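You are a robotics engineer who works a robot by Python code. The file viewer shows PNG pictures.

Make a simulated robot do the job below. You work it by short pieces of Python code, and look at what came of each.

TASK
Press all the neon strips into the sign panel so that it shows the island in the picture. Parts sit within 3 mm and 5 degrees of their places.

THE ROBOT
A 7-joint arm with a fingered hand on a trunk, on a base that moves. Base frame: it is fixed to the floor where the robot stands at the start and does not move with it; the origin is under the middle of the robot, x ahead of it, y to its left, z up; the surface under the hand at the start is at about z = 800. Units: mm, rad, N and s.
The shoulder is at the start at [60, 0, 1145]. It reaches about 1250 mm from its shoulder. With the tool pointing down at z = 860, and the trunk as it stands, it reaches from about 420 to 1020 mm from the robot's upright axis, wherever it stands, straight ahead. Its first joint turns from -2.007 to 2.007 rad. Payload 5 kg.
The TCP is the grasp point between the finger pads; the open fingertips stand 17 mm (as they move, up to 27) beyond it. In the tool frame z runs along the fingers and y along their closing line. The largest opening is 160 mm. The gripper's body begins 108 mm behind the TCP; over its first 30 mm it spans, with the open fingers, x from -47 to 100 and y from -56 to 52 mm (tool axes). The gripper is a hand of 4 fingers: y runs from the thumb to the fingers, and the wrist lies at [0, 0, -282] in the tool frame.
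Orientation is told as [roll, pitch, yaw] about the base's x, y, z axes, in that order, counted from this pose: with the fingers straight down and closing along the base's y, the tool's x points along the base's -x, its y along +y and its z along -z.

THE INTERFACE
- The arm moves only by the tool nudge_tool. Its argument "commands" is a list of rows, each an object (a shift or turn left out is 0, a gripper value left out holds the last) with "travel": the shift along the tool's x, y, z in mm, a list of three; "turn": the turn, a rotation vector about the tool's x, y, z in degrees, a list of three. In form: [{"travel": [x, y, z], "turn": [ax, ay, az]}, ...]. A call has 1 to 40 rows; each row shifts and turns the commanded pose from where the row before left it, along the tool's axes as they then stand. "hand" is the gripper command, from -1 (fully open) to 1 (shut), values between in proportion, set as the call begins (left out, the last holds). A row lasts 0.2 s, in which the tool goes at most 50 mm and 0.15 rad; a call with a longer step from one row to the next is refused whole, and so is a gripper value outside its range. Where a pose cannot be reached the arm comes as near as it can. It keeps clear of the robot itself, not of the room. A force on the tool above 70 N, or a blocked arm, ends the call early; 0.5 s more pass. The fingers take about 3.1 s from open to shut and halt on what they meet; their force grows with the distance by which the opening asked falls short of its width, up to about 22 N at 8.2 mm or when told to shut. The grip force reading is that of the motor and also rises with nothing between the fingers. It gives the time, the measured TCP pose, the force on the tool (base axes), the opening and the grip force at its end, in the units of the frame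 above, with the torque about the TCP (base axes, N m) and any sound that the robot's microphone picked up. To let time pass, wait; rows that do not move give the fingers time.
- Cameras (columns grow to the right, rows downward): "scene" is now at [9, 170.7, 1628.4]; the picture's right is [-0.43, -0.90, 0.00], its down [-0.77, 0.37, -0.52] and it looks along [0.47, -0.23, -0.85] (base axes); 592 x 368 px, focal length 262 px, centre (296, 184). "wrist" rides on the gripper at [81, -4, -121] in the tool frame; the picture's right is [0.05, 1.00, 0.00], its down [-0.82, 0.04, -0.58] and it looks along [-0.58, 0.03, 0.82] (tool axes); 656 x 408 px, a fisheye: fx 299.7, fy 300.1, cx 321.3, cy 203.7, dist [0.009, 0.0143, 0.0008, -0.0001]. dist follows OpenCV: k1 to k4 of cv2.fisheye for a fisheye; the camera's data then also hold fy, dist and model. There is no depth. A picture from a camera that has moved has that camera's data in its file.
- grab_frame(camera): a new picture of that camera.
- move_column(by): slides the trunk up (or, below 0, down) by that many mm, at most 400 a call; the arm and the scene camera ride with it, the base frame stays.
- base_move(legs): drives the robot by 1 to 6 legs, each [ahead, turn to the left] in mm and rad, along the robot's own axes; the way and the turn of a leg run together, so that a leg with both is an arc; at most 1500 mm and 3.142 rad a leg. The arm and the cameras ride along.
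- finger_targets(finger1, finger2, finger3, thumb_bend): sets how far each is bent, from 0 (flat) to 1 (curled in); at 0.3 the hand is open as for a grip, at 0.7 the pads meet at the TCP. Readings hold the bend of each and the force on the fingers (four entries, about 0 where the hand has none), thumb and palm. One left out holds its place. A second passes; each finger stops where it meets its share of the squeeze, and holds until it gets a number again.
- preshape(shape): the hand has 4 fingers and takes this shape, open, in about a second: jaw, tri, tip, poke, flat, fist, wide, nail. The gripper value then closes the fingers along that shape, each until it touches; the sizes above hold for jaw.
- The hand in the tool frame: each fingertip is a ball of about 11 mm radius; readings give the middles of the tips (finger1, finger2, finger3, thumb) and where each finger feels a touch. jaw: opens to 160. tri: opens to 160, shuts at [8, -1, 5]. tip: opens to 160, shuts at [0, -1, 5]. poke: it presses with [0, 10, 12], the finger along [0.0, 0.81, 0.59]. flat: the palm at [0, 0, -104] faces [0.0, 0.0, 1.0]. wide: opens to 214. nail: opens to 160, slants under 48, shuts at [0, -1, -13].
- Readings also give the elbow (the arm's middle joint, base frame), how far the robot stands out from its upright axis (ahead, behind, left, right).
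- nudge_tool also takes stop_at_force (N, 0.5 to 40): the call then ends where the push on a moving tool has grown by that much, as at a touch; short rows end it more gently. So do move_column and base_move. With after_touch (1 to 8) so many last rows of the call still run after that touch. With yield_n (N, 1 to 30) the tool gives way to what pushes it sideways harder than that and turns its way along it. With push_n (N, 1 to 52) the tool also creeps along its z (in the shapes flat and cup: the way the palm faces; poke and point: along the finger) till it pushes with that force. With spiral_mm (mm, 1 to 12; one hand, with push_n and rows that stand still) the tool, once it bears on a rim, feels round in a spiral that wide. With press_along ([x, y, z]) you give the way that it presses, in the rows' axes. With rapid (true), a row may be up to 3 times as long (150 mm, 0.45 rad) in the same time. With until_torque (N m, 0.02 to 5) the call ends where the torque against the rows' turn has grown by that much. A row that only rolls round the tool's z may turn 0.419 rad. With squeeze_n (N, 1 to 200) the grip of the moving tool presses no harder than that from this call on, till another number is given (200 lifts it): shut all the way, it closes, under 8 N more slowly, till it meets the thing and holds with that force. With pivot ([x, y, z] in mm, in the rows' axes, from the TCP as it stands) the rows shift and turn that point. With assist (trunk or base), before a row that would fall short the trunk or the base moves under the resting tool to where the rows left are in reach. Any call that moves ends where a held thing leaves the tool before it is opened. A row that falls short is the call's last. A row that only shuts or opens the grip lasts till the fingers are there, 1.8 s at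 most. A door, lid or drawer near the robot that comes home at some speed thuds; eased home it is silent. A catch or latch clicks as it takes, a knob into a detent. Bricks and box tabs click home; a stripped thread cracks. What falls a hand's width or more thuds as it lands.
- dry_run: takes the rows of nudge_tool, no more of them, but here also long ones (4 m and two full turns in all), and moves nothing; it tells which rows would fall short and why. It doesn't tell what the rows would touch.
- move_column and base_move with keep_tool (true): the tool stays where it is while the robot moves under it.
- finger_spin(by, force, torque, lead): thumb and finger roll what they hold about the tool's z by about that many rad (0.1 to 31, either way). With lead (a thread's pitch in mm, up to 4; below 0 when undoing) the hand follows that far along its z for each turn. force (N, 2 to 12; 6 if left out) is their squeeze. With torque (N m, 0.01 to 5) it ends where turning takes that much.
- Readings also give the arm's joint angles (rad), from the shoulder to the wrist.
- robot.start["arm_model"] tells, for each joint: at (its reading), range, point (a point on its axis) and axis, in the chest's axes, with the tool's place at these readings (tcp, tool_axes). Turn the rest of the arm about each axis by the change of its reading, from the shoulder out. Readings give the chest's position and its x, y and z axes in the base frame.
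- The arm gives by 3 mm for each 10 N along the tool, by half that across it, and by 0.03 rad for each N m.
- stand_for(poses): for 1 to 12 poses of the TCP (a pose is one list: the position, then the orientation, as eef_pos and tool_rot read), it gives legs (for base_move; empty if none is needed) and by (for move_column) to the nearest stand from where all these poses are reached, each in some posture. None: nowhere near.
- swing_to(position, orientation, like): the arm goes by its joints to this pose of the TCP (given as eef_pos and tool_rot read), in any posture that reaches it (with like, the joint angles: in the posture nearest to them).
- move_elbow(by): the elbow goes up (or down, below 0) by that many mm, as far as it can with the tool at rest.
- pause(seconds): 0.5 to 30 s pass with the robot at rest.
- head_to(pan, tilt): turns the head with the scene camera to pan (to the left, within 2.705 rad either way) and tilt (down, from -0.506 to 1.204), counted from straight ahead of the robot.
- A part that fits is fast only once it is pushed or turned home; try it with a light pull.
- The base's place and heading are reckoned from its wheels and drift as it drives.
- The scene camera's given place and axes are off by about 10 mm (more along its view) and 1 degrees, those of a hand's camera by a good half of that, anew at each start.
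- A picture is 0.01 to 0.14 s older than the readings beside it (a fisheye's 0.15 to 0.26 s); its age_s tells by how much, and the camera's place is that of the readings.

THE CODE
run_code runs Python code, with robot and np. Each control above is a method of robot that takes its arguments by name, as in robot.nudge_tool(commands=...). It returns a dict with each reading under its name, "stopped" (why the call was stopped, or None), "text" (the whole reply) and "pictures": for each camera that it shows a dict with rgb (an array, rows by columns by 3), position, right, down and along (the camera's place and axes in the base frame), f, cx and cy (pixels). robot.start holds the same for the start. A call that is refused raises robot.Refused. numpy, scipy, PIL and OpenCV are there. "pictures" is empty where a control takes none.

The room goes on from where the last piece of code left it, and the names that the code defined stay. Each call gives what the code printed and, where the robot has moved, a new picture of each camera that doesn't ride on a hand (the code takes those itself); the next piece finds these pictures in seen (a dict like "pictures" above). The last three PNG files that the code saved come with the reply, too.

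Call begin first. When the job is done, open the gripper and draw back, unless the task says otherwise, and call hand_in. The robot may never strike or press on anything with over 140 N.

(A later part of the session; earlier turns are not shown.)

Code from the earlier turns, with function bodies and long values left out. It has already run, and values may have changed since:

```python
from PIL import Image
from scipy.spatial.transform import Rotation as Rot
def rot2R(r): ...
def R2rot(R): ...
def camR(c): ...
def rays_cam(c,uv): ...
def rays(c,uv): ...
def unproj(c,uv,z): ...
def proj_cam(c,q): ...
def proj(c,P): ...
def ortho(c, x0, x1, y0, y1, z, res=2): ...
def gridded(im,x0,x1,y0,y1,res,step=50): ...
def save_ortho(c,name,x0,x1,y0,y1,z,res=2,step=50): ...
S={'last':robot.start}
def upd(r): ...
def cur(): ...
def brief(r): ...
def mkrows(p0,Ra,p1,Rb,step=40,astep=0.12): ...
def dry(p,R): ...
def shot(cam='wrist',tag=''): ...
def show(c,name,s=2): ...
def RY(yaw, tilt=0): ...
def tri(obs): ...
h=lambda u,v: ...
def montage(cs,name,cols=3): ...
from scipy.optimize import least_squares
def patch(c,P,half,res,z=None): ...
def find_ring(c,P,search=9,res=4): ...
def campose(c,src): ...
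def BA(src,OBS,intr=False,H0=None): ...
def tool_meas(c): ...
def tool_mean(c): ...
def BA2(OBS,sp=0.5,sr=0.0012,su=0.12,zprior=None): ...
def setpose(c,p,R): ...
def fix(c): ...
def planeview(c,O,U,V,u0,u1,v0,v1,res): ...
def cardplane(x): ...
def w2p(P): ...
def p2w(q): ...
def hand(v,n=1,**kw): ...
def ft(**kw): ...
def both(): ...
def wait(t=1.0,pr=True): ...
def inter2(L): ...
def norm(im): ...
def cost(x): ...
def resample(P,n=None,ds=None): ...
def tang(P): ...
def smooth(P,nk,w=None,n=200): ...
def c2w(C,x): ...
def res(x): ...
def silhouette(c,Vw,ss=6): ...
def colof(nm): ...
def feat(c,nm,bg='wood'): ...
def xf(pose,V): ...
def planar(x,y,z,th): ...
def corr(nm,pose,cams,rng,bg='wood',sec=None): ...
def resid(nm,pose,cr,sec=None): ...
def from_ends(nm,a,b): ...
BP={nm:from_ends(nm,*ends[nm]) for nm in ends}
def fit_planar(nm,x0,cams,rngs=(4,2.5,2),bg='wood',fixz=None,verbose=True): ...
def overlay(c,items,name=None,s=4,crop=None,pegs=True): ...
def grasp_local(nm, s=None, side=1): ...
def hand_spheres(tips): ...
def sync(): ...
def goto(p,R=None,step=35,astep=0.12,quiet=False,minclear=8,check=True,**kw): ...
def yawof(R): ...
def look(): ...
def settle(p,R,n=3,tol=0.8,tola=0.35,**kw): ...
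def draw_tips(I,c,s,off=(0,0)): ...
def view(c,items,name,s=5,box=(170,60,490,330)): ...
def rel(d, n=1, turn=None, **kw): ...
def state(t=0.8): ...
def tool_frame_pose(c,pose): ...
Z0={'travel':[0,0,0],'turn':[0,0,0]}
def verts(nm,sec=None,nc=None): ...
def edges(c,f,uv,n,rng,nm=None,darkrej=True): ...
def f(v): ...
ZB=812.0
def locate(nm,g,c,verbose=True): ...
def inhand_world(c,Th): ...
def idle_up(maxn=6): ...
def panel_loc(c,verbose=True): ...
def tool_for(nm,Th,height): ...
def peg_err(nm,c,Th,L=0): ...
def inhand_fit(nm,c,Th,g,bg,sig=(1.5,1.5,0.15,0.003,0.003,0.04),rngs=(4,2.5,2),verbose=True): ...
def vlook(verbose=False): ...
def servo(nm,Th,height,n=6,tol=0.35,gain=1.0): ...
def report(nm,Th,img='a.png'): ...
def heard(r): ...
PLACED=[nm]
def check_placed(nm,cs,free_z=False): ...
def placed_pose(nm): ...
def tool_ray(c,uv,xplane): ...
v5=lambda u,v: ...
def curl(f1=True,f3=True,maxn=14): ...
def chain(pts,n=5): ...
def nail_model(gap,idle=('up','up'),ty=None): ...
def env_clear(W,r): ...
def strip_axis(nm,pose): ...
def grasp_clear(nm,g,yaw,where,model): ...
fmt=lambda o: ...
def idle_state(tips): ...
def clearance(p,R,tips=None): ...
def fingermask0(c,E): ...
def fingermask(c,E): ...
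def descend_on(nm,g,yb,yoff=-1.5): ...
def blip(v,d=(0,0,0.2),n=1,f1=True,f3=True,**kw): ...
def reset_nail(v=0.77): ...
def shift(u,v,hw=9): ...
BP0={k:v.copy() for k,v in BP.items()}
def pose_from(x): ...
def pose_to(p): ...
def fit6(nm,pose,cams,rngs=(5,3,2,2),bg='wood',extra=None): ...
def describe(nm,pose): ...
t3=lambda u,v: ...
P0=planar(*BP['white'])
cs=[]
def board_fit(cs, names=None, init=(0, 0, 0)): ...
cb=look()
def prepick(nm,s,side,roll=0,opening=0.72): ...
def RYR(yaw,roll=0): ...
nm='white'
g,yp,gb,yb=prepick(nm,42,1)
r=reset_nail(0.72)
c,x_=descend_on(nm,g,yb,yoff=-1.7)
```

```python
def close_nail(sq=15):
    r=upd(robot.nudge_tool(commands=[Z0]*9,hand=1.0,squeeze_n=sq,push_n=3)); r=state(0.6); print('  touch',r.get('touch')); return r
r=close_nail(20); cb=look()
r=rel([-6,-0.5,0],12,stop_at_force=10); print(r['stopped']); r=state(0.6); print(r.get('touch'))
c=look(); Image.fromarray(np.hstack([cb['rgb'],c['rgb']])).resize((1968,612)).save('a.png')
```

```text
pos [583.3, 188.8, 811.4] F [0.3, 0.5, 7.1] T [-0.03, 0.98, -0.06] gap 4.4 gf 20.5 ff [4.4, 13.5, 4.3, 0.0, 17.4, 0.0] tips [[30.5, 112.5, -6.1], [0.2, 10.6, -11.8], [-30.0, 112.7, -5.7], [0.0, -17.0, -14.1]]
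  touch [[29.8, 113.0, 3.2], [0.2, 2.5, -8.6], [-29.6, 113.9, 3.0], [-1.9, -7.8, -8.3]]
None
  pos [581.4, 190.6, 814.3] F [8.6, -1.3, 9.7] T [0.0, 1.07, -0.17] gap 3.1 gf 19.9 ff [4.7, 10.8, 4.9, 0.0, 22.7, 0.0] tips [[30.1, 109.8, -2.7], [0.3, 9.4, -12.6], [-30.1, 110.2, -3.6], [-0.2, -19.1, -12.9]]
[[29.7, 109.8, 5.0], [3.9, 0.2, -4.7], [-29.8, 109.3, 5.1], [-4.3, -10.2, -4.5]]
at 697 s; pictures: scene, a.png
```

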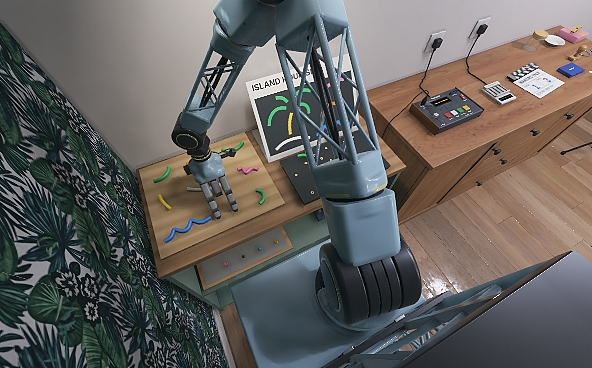

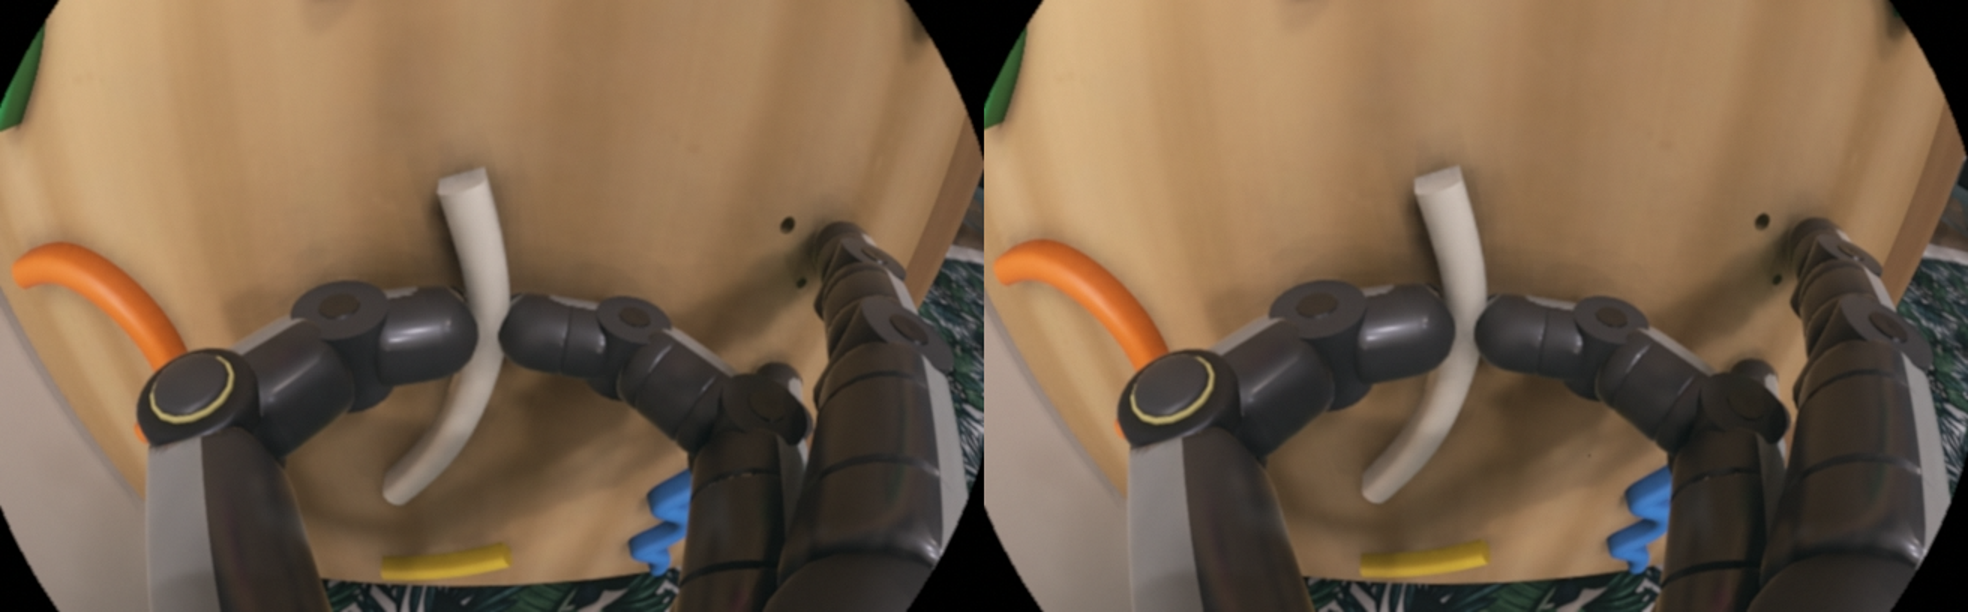

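```python
r=rel([5,0.4,0],8); r=state(0.6)
r=hand(0.72); r=state(1.0)
look(); rel([0,0,45],6); c=look(); x_,gt=locate(nm,g,c); bx=board_fit([c]); view(c,[(nm,planar(*x_))],'a.png',4,(130,40,530,340))
```

```text
pos [581.2, 188.6, 813.9] F [-1.4, 2.0, 9.7] T [-0.02, 1.0, -0.25] gap 3.0 gf 20.4 ff [4.5, 15.5, 4.8, 0.1, 16.5, 0.0] tips [[30.1, 109.8, -2.7], [0.2, 10.4, -11.6], [-30.1, 110.2, -3.6], [-0.2, -17.9, -13.3]]
  pos [581.5, 189.7, 814.6] F [-0.7, -0.3, -0.2] T [0.0, 0.01, 0.0] gap 21.8 gf 0.0 ff [0.0, 0.0, 0.0, 0.0, 0.0, 0.0] tips [[30.6, 124.1, -14.1], [-1.0, 20.7, -12.0], [-30.1, 123.5, -14.9], [-0.3, -23.5, -14.2]]
Traceback (most recent call last):
  File "code38", line 4, in locate
    x_,_=fit_planar(nm,BP[nm],[c],fixz=ZB,verbose=False)
         ~~~~~~~~~~^^^^^^^^^^^^^^^^^^^^^^^^^^^^^^^^^^^^^
  File "code23", line 11, in fit_planar
    s=least_squares(lambda v:resid(nm,planar(v[0],v[1],fixz,v[2]),cr),x[[0,1,3]],loss='cauchy',f_scale=0.5); x=np.array([s.x[0],s.x[1],fixz,s.x[2]])
  File "code23", line 11, in <lambda>
    s=least_squares(lambda v:resid(nm,planar(v[0],v[1],fixz,v[2]),cr),x[[0,1,3]],loss='cauchy',f_scale=0.5); x=np.array([s.x[0],s.x[1],fixz,s.x[2]])
                             ~~~~~^^^^^^^^^^^^^^^^^^^^^^^^^^^^^^^^^^^
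  File "code22", line 71, in resid
    return np.concatenate([((proj(c,V[i])-E)*n).sum(1) for c,i,n,E in cr])
           ~~~~~~~~~~~~~~^^^^^^^^^^^^^^^^^^^^^^^^^^^^^^^^^^^^^^^^^^^^^^^^^
ValueError: need at least one array to concatenate
at 706 s; pictures: scene
```

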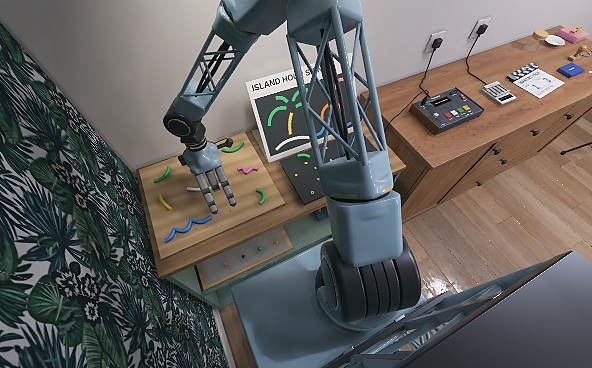

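```python
overlay(c,[(k,planar(*BP[k])) for k in BP if k not in PLACED],'a.png',3); print(c['p'])
```

```text
[582.12 189.   855.15]
at 706 s; pictures: a.png
```

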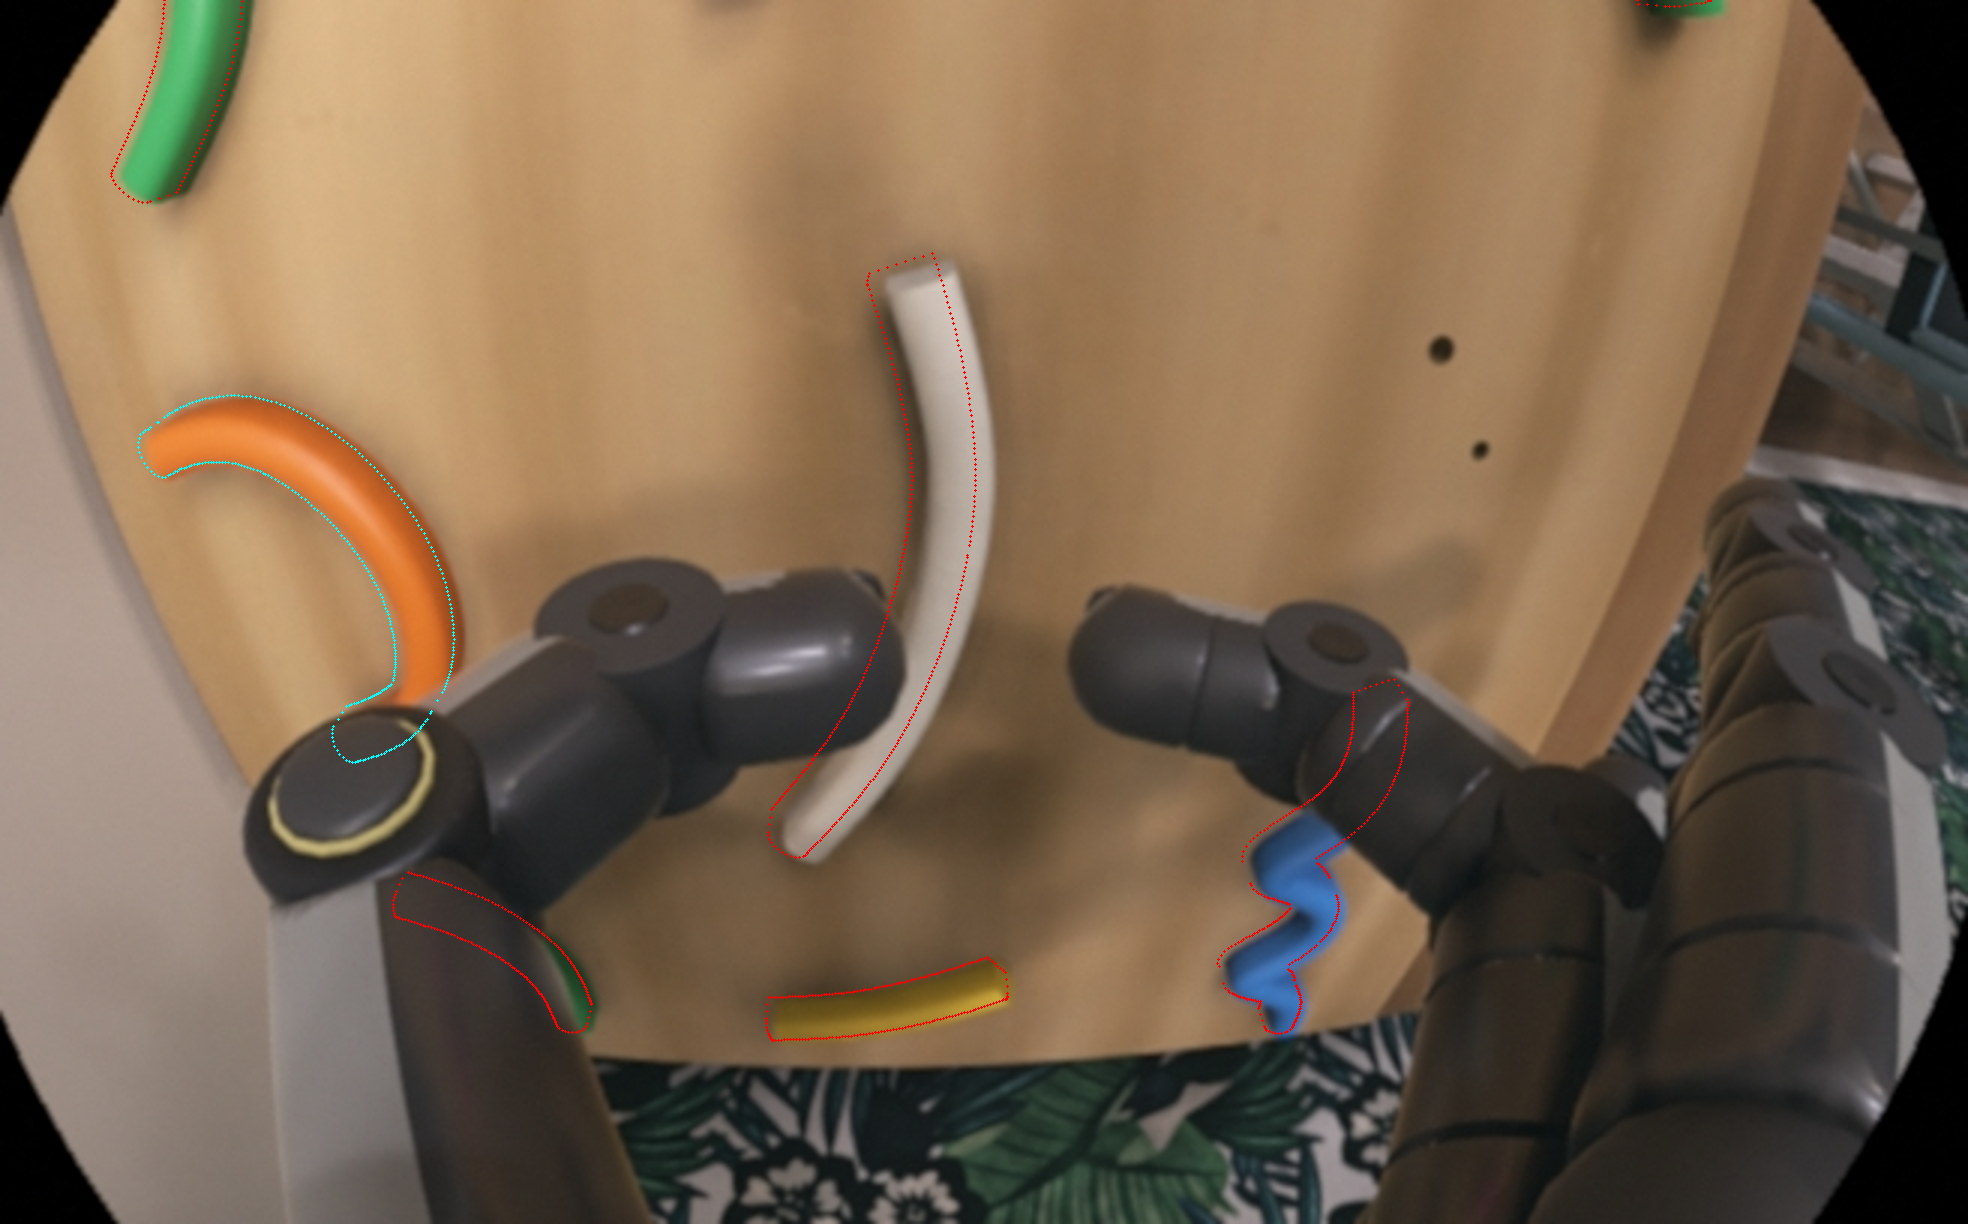

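```python
bx=board_fit([c],init=(-2.5,0,0))
g,yp,gb,yb=prepick(nm,44,1)
c,x_=descend_on(nm,g,yb,yoff=-1.7)
r=upd(robot.nudge_tool(commands=[Z0]*8,hand=1.0,squeeze_n=20,push_n=3)); print(r['finger forces'],r['fingertips'])
idle_up(); r=state(0.6); print(r.get('touch'))
cb=look(); x_,gt=locate(nm,g,cb)
```

```text
board shift [-2.29  0.98 -0.03] mad 0.57 {'blue': 172, 'white': 257, 'orange': 246, 'yellow': 184, 'gmid': 48, 'glong': 34}
white grasp [584.14 191.44 812.  ] yawp -79.7 yawb 88.8 pick {'blue': 4} place {}
  pose [596.35 217.47 812.   169.16] grasp point in tool [-2.2  -4.19 42.98]
  pose [597.61 218.34 812.   169.09] grasp point in tool [-0.04  0.61 33.08]
  pose [597.69 217.55 812.   169.22] grasp point in tool [-0.63 -2.23 13.98]
  pose [597.71 217.53 812.   169.17] grasp point in tool [-0.62 -2.18 13.92]
  pos [584.2, 190.5, 813.0] F [-0.9, -0.3, 0.6] T [0.01, 0.01, -0.06] gap 21.8 gf 0.0 ff [0.0, 0.0, 0.0, 0.1, 0.0, 0.0] tips [[30.6, 124.1, -14.1], [0.0, 21.2, -10.6], [-30.1, 123.5, -14.9], [-0.3, -23.5, -14.2]]
  pose [596.79 217.25 812.   169.26] grasp point in tool [-0.39 -1.26  1.81]
  pos [583.9, 190.2, 809.9] F [-0.1, -0.9, 1.5] T [-0.04, -0.01, 0.0] gap 22.8 gf 0.1 ff [0.0, 0.8, 0.1, 0.0, 1.7, 0.0] tips [[30.6, 124.1, -14.1], [0.2, 21.5, -12.2], [-30.1, 123.5, -14.9], [-0.3, -23.5, -14.2]]
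[None, [0.4, 19.4, -0.5], None, [-0.6, -24.0, -1.6]]
  pose [596.52 217.75 812.   169.27] grasp point in tool [-0.12 -0.53 -1.83]
[3.8, 13.5, 3.6, 0.0, 18.5, 0.0] [[30.6, 113.9, -7.0], [0.2, 11.2, -12.2], [-29.8, 113.5, -6.7], [0.1, -16.9, -14.2]]
idle 0 [0.0, 0.74, 0.01, 0.87] [[30.0, 126.6, -16.9], [0.2, 11.2, -12.2], [-30.2, 126.3, -16.7], [0.5, -16.4, -15.6]] [0.0, 17.7, 0.0, 0.0, 17.4, 0.0] 17.6
  pos [583.0, 190.4, 809.8] F [0.0, 0.1, 3.4] T [0.01, 0.02, -0.07] gap 132.0 gf 17.4 ff [0.1, 17.7, 0.0, 0.0, 17.4, 0.0] tips [[30.0, 126.6, -16.9], [0.2, 11.2, -12.2], [-30.2, 126.3, -16.7], [0.5, -16.4, -15.6]]
[None, [1.4, 3.4, -8.6], None, [-0.9, -7.3, -9.7]]
  pose [597.01 217.5  812.   169.42] grasp point in tool [-0.15 -1.55 -2.04]
at 718 s; pictures: scene
```

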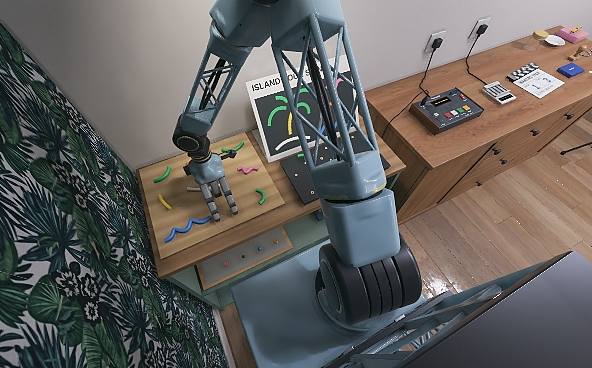

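```python
def drag(d,n):
    global bx
    p0=S['c']['p']
    r=rel(d,n,stop_at_force=11); print(r['stopped'],r['contact_force']); r=state(0.5); print(r.get('touch'))
    c=look(); dd=c['p']-p0
    bx=board_fit([c],init=bx+[dd[0],dd[1],0]); x_,gt=locate(nm,g,c); return c,r
c,r=drag([-10,-0.8,0.4],12)
Image.fromarray(np.hstack([cb['rgb'],c['rgb']])).resize((1968,612)).save('a.png')
```

```text
None [3.3, 0.2, 3.6]
  pos [576.1, 190.4, 810.7] F [4.8, 1.2, 3.0] T [0.02, 0.01, 0.03] gap 127.3 gf 17.8 ff [0.0, 12.1, 0.1, 0.0, 22.4, 0.0] tips [[30.0, 123.9, -16.3], [-0.1, 8.2, -13.5], [-30.2, 126.3, -16.7], [-0.2, -15.0, -16.1]]
[None, [-0.8, 0.5, -6.9], None, [0.8, -6.9, -9.5]]
  board shift [-5.06  2.33 -0.69] mad 0.48 {'blue': 125, 'white': 23, 'orange': 52, 'yellow': 166}
  pose [590.86 219.64 812.   171.44] grasp point in tool [-2.55 -3.84 -1.61]
at 722 s; pictures: scene, a.png
```

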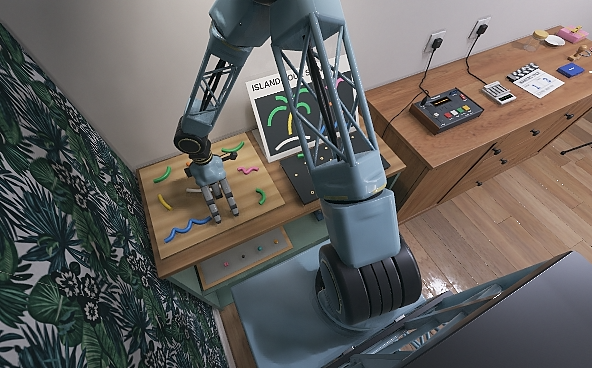

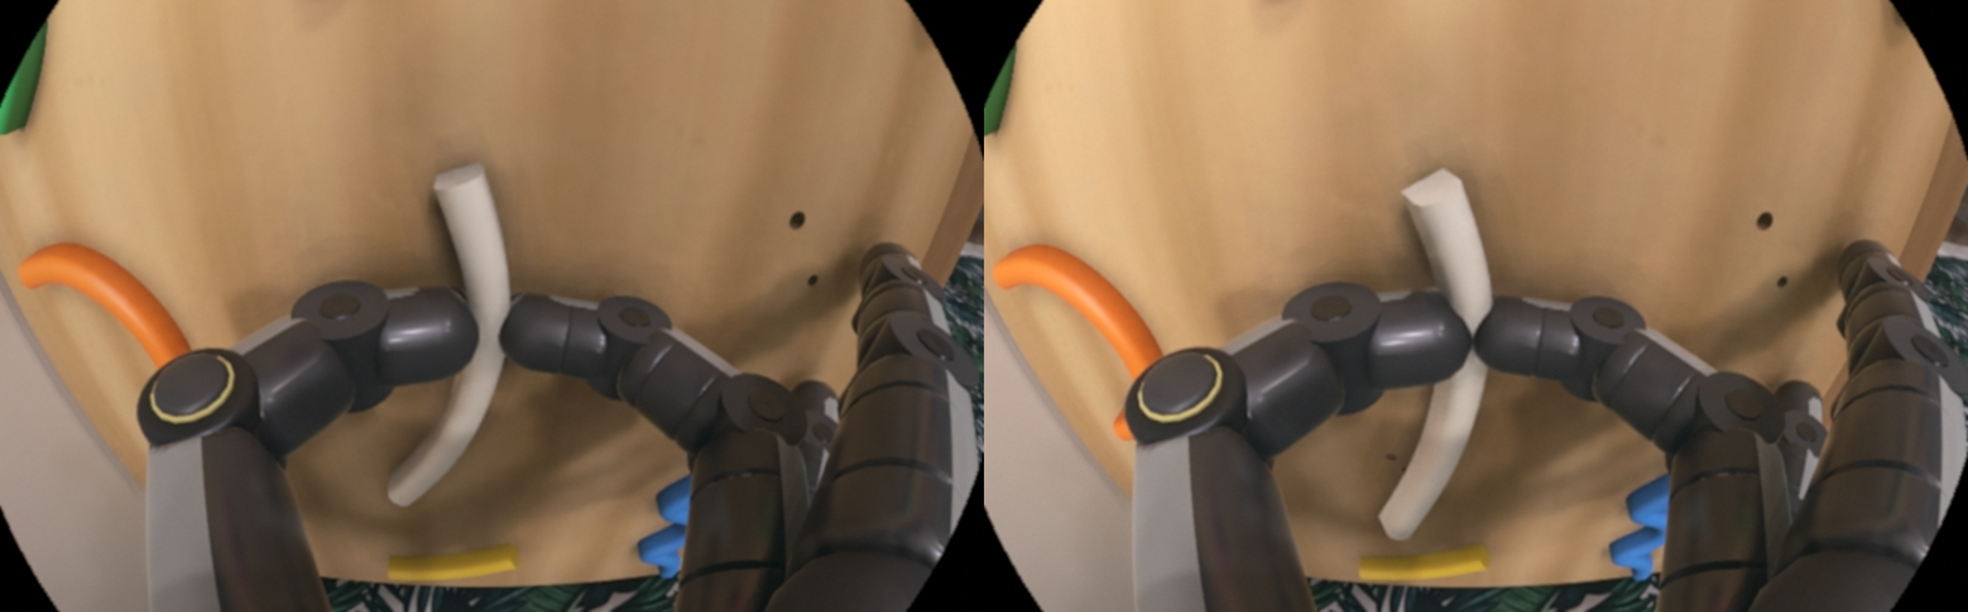

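```python
c=look()
from PIL import Image
Image.fromarray(c['rgb']).resize((1312,816),Image.LANCZOS).save('/tmp/now.png')
print(c['p'],c['R'],c['tips'])
```

```text
rot2R (r)
R2rot (R)
camR (c)
rays_cam (c, uv)
rays (c, uv)
unproj (c, uv, z)
proj_cam (c, q)
proj (c, P)
ortho (c, x0, x1, y0, y1, z, res=2)
gridded (im, x0, x1, y0, y1, res, step=50)
save_ortho (c, name, x0, x1, y0, y1, z, res=2, step=50)
upd (r)
cur ()
brief (r)
mkrows (p0, Ra, p1, Rb, step=40, astep=0.12)
goto (p, R=None, step=35, astep=0.12, quiet=False, minclear=8, check=True, **kw)
dry (p, R)
shot (cam='wrist', tag='')
show (c, name, s=2)
RY (yaw, tilt=0)
tri (obs)
h (u, v)
montage (cs, name, cols=3)
least_squares (fun, x0, jac='2-point', bounds=(-inf, inf), method='trf', ftol=1e-08, xtol=1e-08, gtol=1e-08, x_scale=None, loss='linear', f_scale=1.0, diff_step=None, tr_solver=None, tr_options=None, jac_sparsity=None, max_nfev=None, verbose=0, args=(), kwargs=None, callback=None, workers=None)
patch (c, P, half, res, z=None)
find_ring (c, P, search=9, res=4)
f (v)
campose (c, src)
BA (src, OBS, intr=False, H0=None)
tool_meas (c)
tool_mean (c)
BA2 (OBS, sp=0.5, sr=0.0012, su=0.12, zprior=None)
setpose (c, p, R)
fix (c)
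planeview (c, O, U, V, u0, u1, v0, v1, res)
cardplane (x)
cost (x)
minimize (fun, x0, args=(), method=None, jac=None, hess=None, hessp=None, bounds=None, constraints=(), tol=None, callback=None, options=None)
w2p (P)
p2w (q)
hand (v, n=1, **kw)
ft (**kw)
both ()
wait (t=1.0, pr=True)
inter2 (L)
norm (im)
splprep (x, w=None, u=None, ub=None, ue=None, k=3, task=0, s=None, t=None, full_output=0, nest=None, per=0, quiet=1)
splev (x, tck, der=0, ext=0)
make_lsq_spline (x, y, t, k=3, w=None, axis=0, check_finite=True, *, method='qr')
resample (P, n=None, ds=None)
tang (P)
smooth (P, nk, w=None, n=200)
res (x)
c2w (C, x)
verts (nm, sec=None, nc=None)
silhouette (c, Vw, ss=6)
colof (nm)
feat (c, nm, bg='wood')
edges (c, f, uv, n, rng, nm=None, darkrej=True)
xf (pose, V)
planar (x, y, z, th)
corr (nm, pose, cams, rng, bg='wood', sec=None)
resid (nm, pose, cr, sec=None)
from_ends (nm, a, b)
fit_planar (nm, x0, cams, rngs=(4, 2.5, 2), bg='wood', fixz=None, verbose=True)
overlay (c, items, name=None, s=4, crop=None, pegs=True)
grasp_local (nm, s=None, side=1)
hand_spheres (tips)
clearance (p, R, tips=None)
sync ()
yawof (R)
look ()
settle (p, R, n=3, tol=0.8, tola=0.35, **kw)
draw_tips (I, c, s, off=(0, 0))
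view (c, items, name, s=5, box=(170, 60, 490, 330))
state (t=0.8)
tool_frame_pose (c, pose)
fingermask (c, E)
locate (nm, g, c, verbose=True)
inhand_world (c, Th)
idle_up (maxn=6)
panel_loc (c, verbose=True)
inhand_fit (nm, c, Th, g, bg, sig=(1.5, 1.5, 0.15, 0.003, 0.003, 0.04), rngs=(4, 2.5, 2), verbose=True)
tool_for (nm, Th, height)
peg_err (nm, c, Th, L=0)
vlook (verbose=False)
servo (nm, Th, height, n=6, tol=0.35, gain=1.0)
report (nm, Th, img='a.png')
heard (r)
check_placed (nm, cs, free_z=False)
placed_pose (nm)
tool_ray (c, uv, xplane)
v5 (u, v)
curl (f1=True, f3=True, maxn=14)
chain (pts, n=5)
nail_model (gap, idle=('up', 'up'), ty=None)
env_clear (W, r)
strip_axis (nm, pose)
grasp_clear (nm, g, yaw, where, model)
fmt (o)
idle_state (tips)
fingermask0 (c, E)
descend_on (nm, g, yb, yoff=-1.5)
blip (v, d=(0, 0, 0.2), n=1, f1=True, f3=True, **kw)
reset_nail (v=0.77)
shift (u, v, hw=9)
pose_from (x)
pose_to (p)
fit6 (nm, pose, cams, rngs=(5, 3, 2, 2), bg='wood', extra=None)
describe (nm, pose)
t3 (u, v)
board_fit (cs, names=None, init=(0, 0, 0))
prepick (nm, s, side, roll=0, opening=0.72)
RYR (yaw, roll=0)
close_nail (sq=15)
drag (d, n)
[575.6  190.31 810.39] [[-0.02 -1.   -0.  ]
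 [-1.    0.02  0.  ]
 [-0.    0.   -1.  ]] [[ 30.  123.9 -16.3]
 [ -0.1   8.2 -13.5]
 [-30.2 126.3 -16.7]
 [ -0.2 -15.  -16.1]]
at 723 s; pictures: scene, now.png
```

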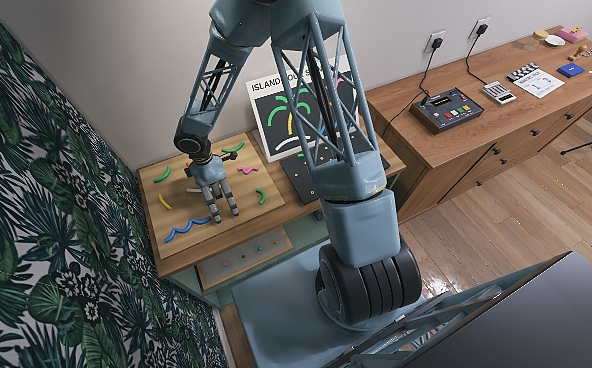

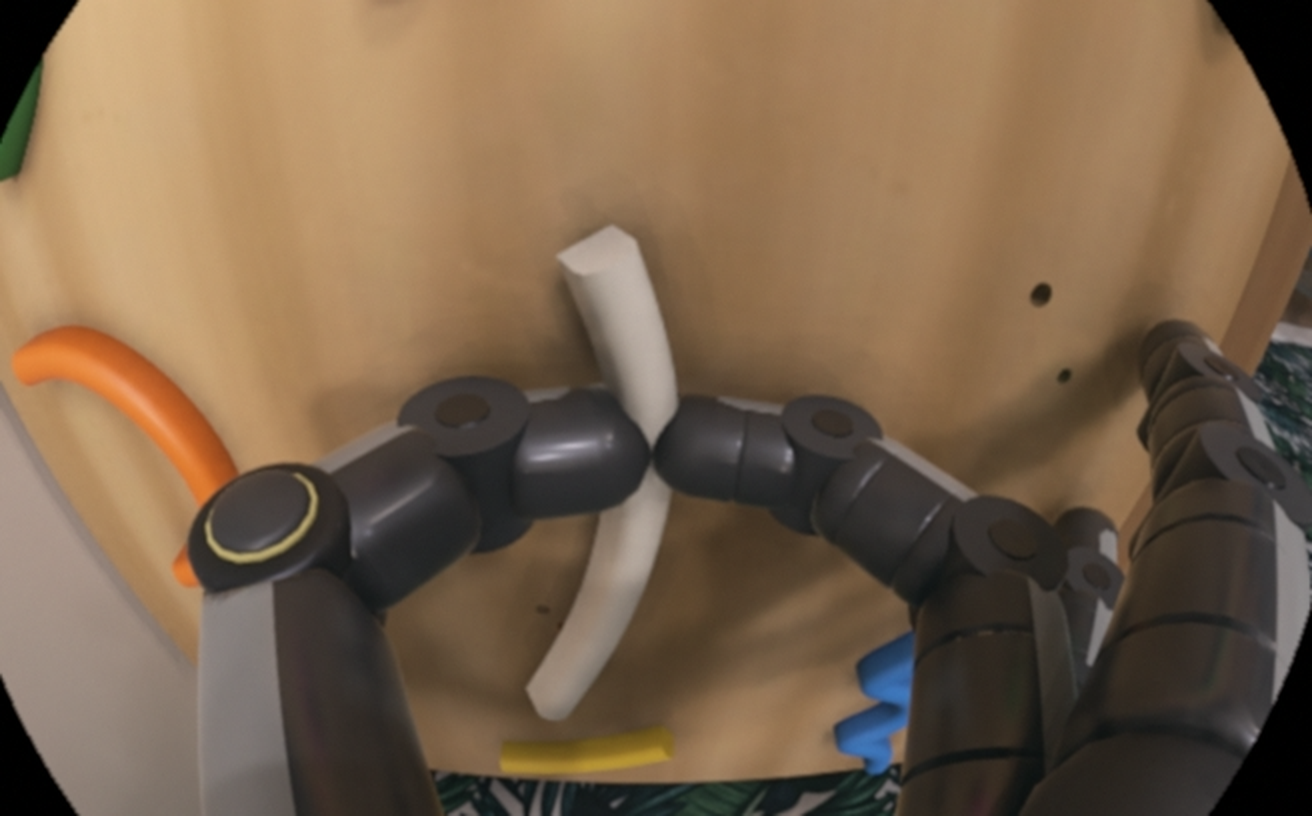

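```python
cs=[look()]
for i in range(3):
    r=rel([2.2,0,0],3); r=state(0.5); cs.append(look())
def crops(cs,name,box=(230,90,430,390),s=3):
    ims=[Image.fromarray(c['rgb']).crop(box).resize(((box[2]-box[0])*s,(box[3]-box[1])*s),Image.BICUBIC) for c in cs]
    M=Image.new('RGB',(sum(i.width for i in ims),ims[0].height))
    x=0
    for i in ims: M.paste(i,(x,0)); x+=i.width
    M.save(name)
crops(cs,'a.png')
```

```text
pos [576.5, 190.1, 810.6] F [-0.7, 0.8, 2.9] T [0.02, 0.03, 0.03] gap 127.2 gf 17.7 ff [0.0, 13.9, 0.0, 0.0, 21.6, 0.0] tips [[30.0, 123.9, -16.3], [-0.1, 8.2, -13.5], [-30.2, 126.3, -16.7], [0.2, -14.4, -16.2]]
  pos [577.5, 189.3, 810.1] F [-1.8, 0.1, 1.7] T [0.01, 0.02, -0.03] gap 126.7 gf 18.1 ff [0.1, 14.4, 0.1, 0.0, 21.6, 0.0] tips [[30.0, 123.9, -16.3], [-0.1, 8.2, -13.5], [-30.2, 126.3, -16.7], [0.2, -14.4, -16.2]]
  pos [579.5, 189.6, 809.6] F [-7.2, 1.3, 2.5] T [-0.05, -0.03, -0.09] gap 126.2 gf 17.2 ff [0.0, 17.0, 0.1, 0.0, 17.3, 0.1] tips [[30.0, 123.9, -16.3], [0.3, 9.0, -12.1], [-30.2, 126.3, -16.7], [-0.3, -12.9, -16.1]]
at 729 s; pictures: scene
```

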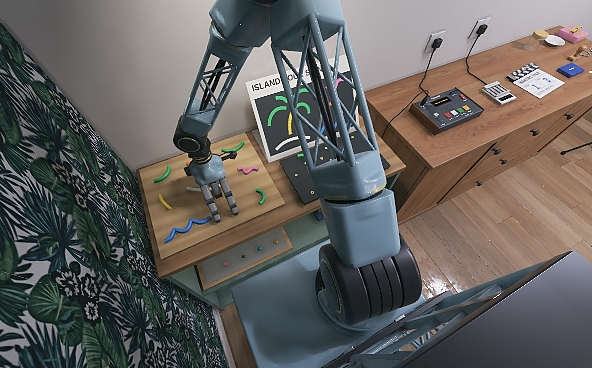

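```python
import os; print(os.getcwd(), os.listdir('.')[:20])
crops(cs,'/tmp/b.png')
```

```text
/workdir/runs/start0 ['now.json', '.link', '.new', 'a.png', '.mark', 'c.png', 's.png', 'w.png', '.shown', 'printed.txt', 'pics', 'b.png']
at 729 s; pictures: none, as the robot has not moved
```

View /workdir/runs/start0/a.png

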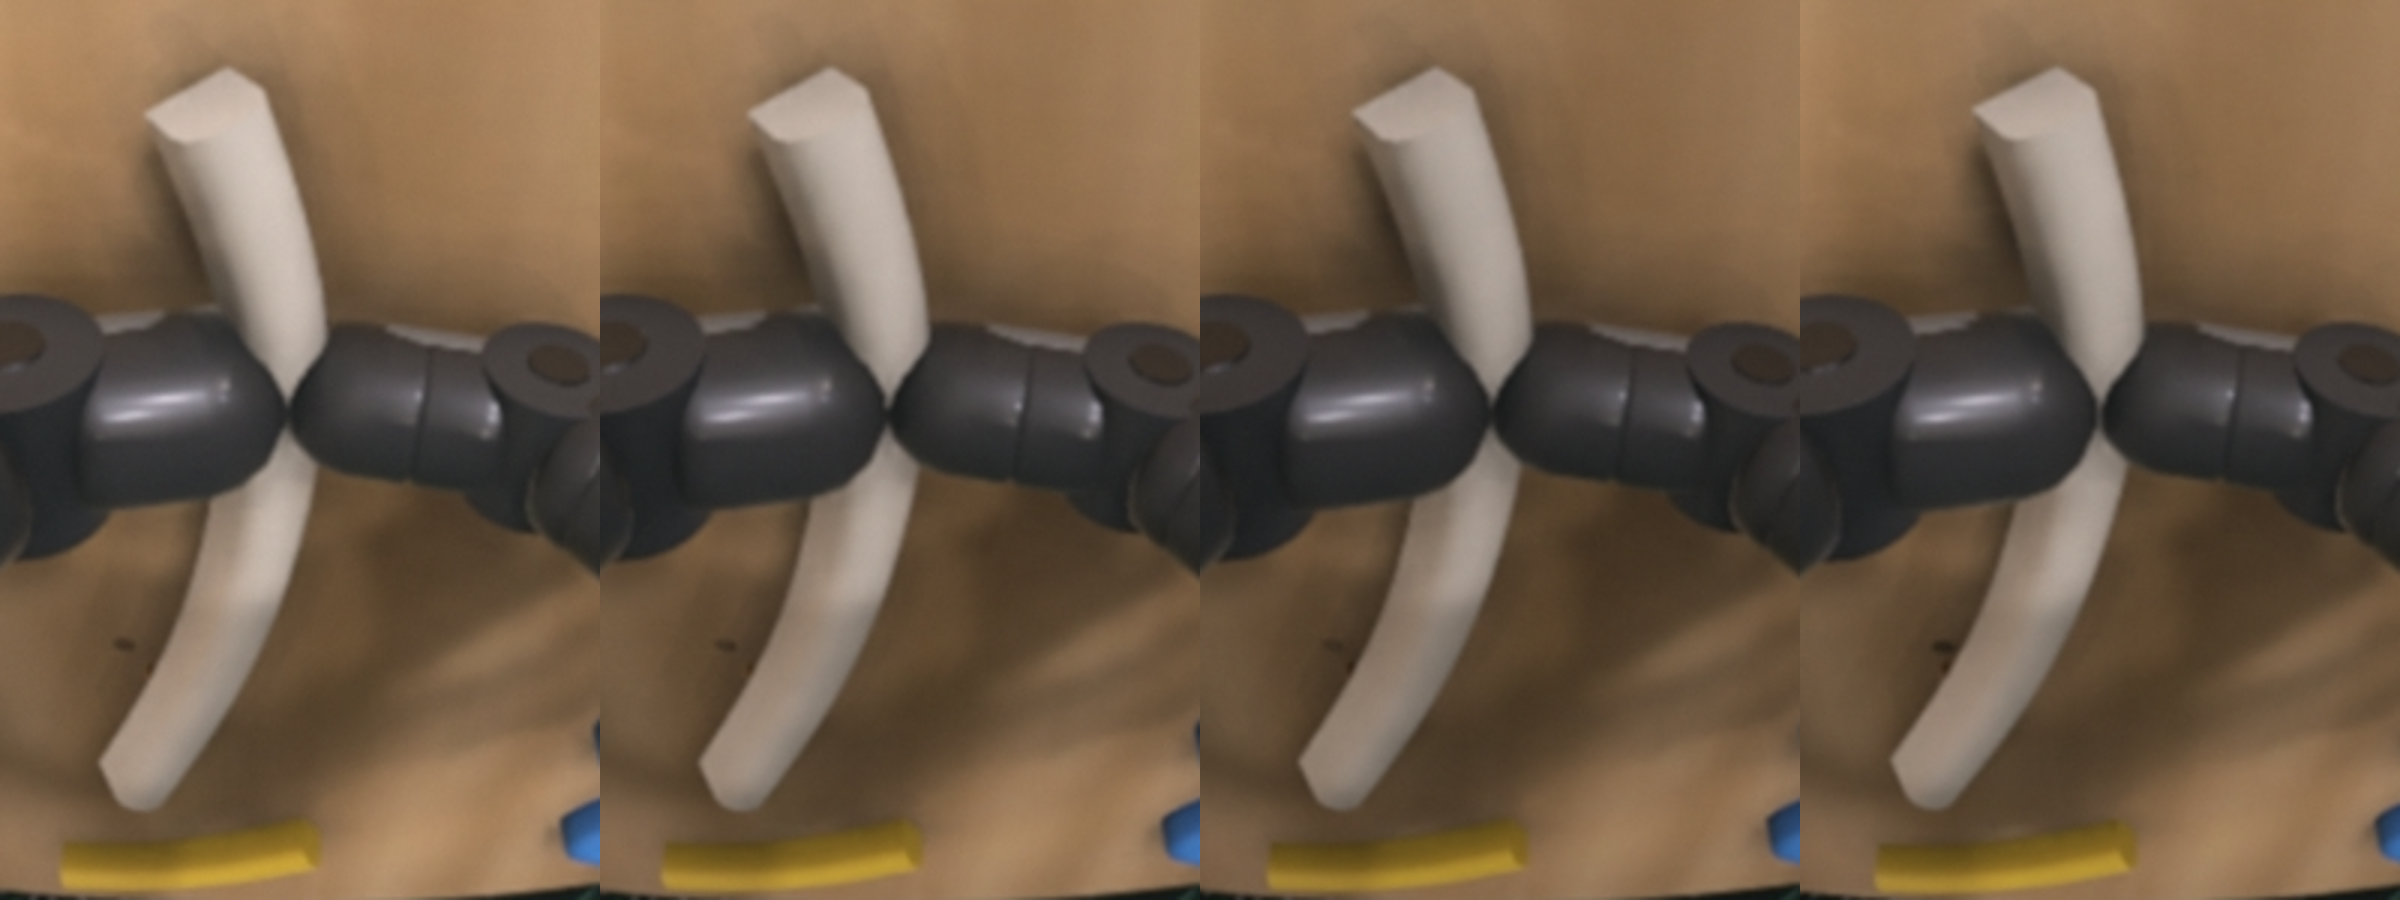

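```python
r=hand(0.78,squeeze_n=15); r=state(0.8); c1=look()
r=hand(0.70); r=state(0.8); c2=look()
crops([c1,c2],'a.png')
```

```text
pos [581.6, 188.0, 809.6] F [-1.1, 1.4, 3.3] T [-0.02, -0.04, -0.04] gap 16.6 gf 0.0 ff [0.0, 0.8, 0.1, 0.0, 3.6, 0.0] tips [[29.7, 123.0, -14.1], [-0.2, 18.3, -12.2], [-29.9, 123.1, -14.1], [-0.1, -21.2, -14.7]]
  pos [580.3, 188.4, 811.5] F [0.6, 0.0, -0.3] T [-0.01, -0.02, -0.01] gap 23.4 gf 0.1 ff [0.1, 0.1, 0.1, 0.0, 0.1, 0.0] tips [[29.7, 122.7, -13.3], [-0.5, 21.9, -12.2], [-29.9, 123.1, -14.1], [0.1, -24.2, -14.0]]
at 735 s; pictures: scene, a.png
```

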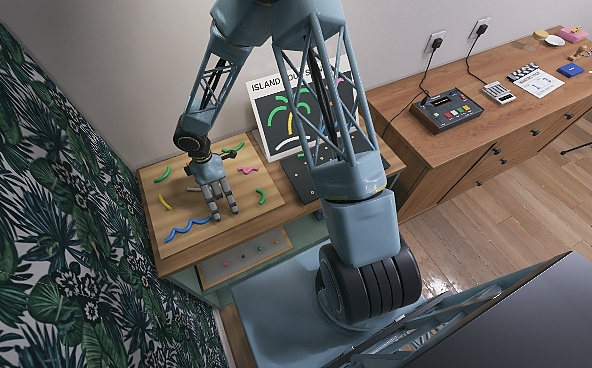

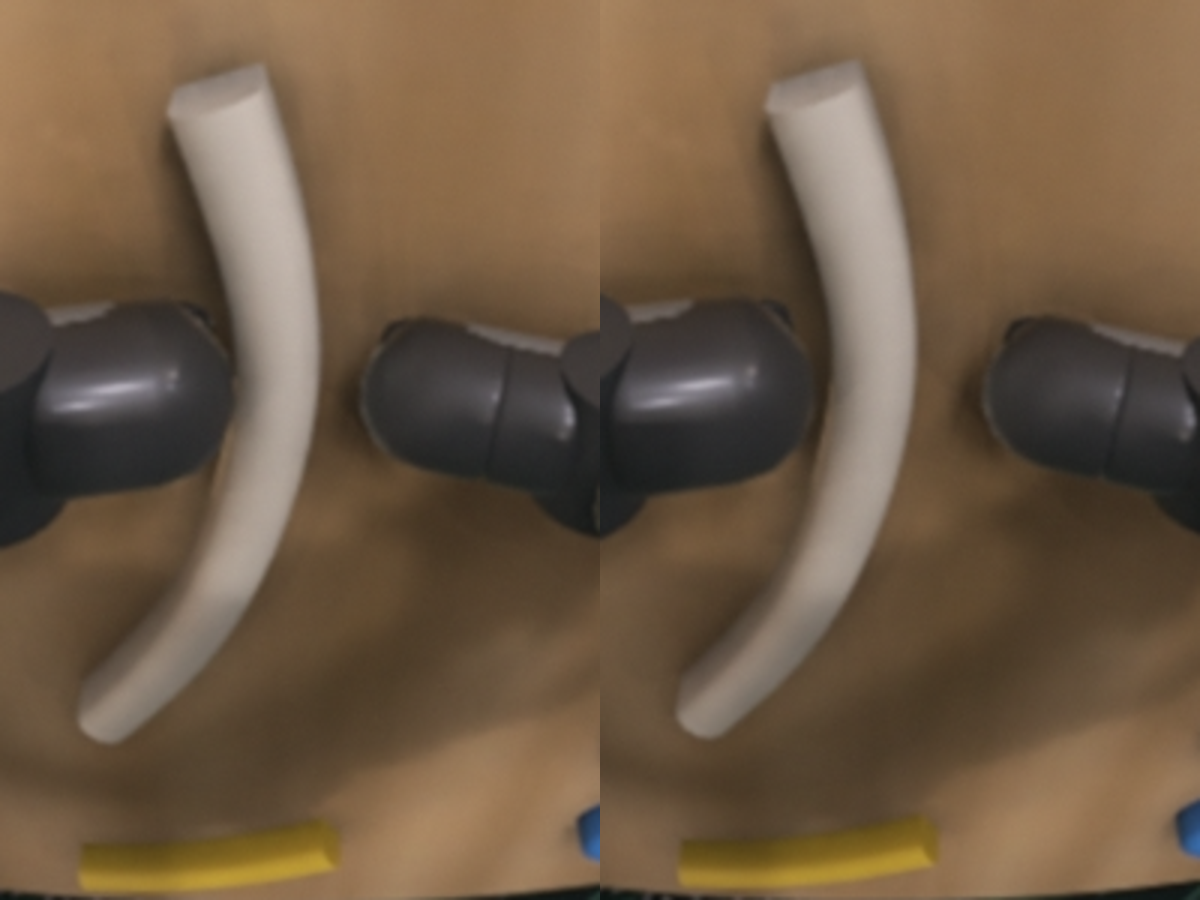

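```python
x_,_=fit_planar('white',BP['white'],[c2],fixz=None)
r=rel([0,0,30],3); ca=look()
r=rel([0,0,70],4); cb=look()
bx=board_fit([ca,cb],init=bx)
x_,_=fit_planar('white',BP['white'],[c2,ca,cb],fixz=None); print(BP['white'])
overlay(cb,[(k,planar(*BP[k])) for k in BP if k not in PLACED],'a.png',s=2)
```

```text
white [595.97 210.34 816.66 169.55] n [150] mad 0.16
  board shift [-1.69  0.63  0.03] mad 0.43 {'blue': 344, 'white': 473, 'orange': 534, 'yellow': 367, 'gmid': 97, 'glong': 157}
white [596.79 216.6  813.16 168.9 ] n [300, 275, 220] mad 0.57
[597.45 217.32 812.   168.59]
at 738 s; pictures: scene, a.png
```

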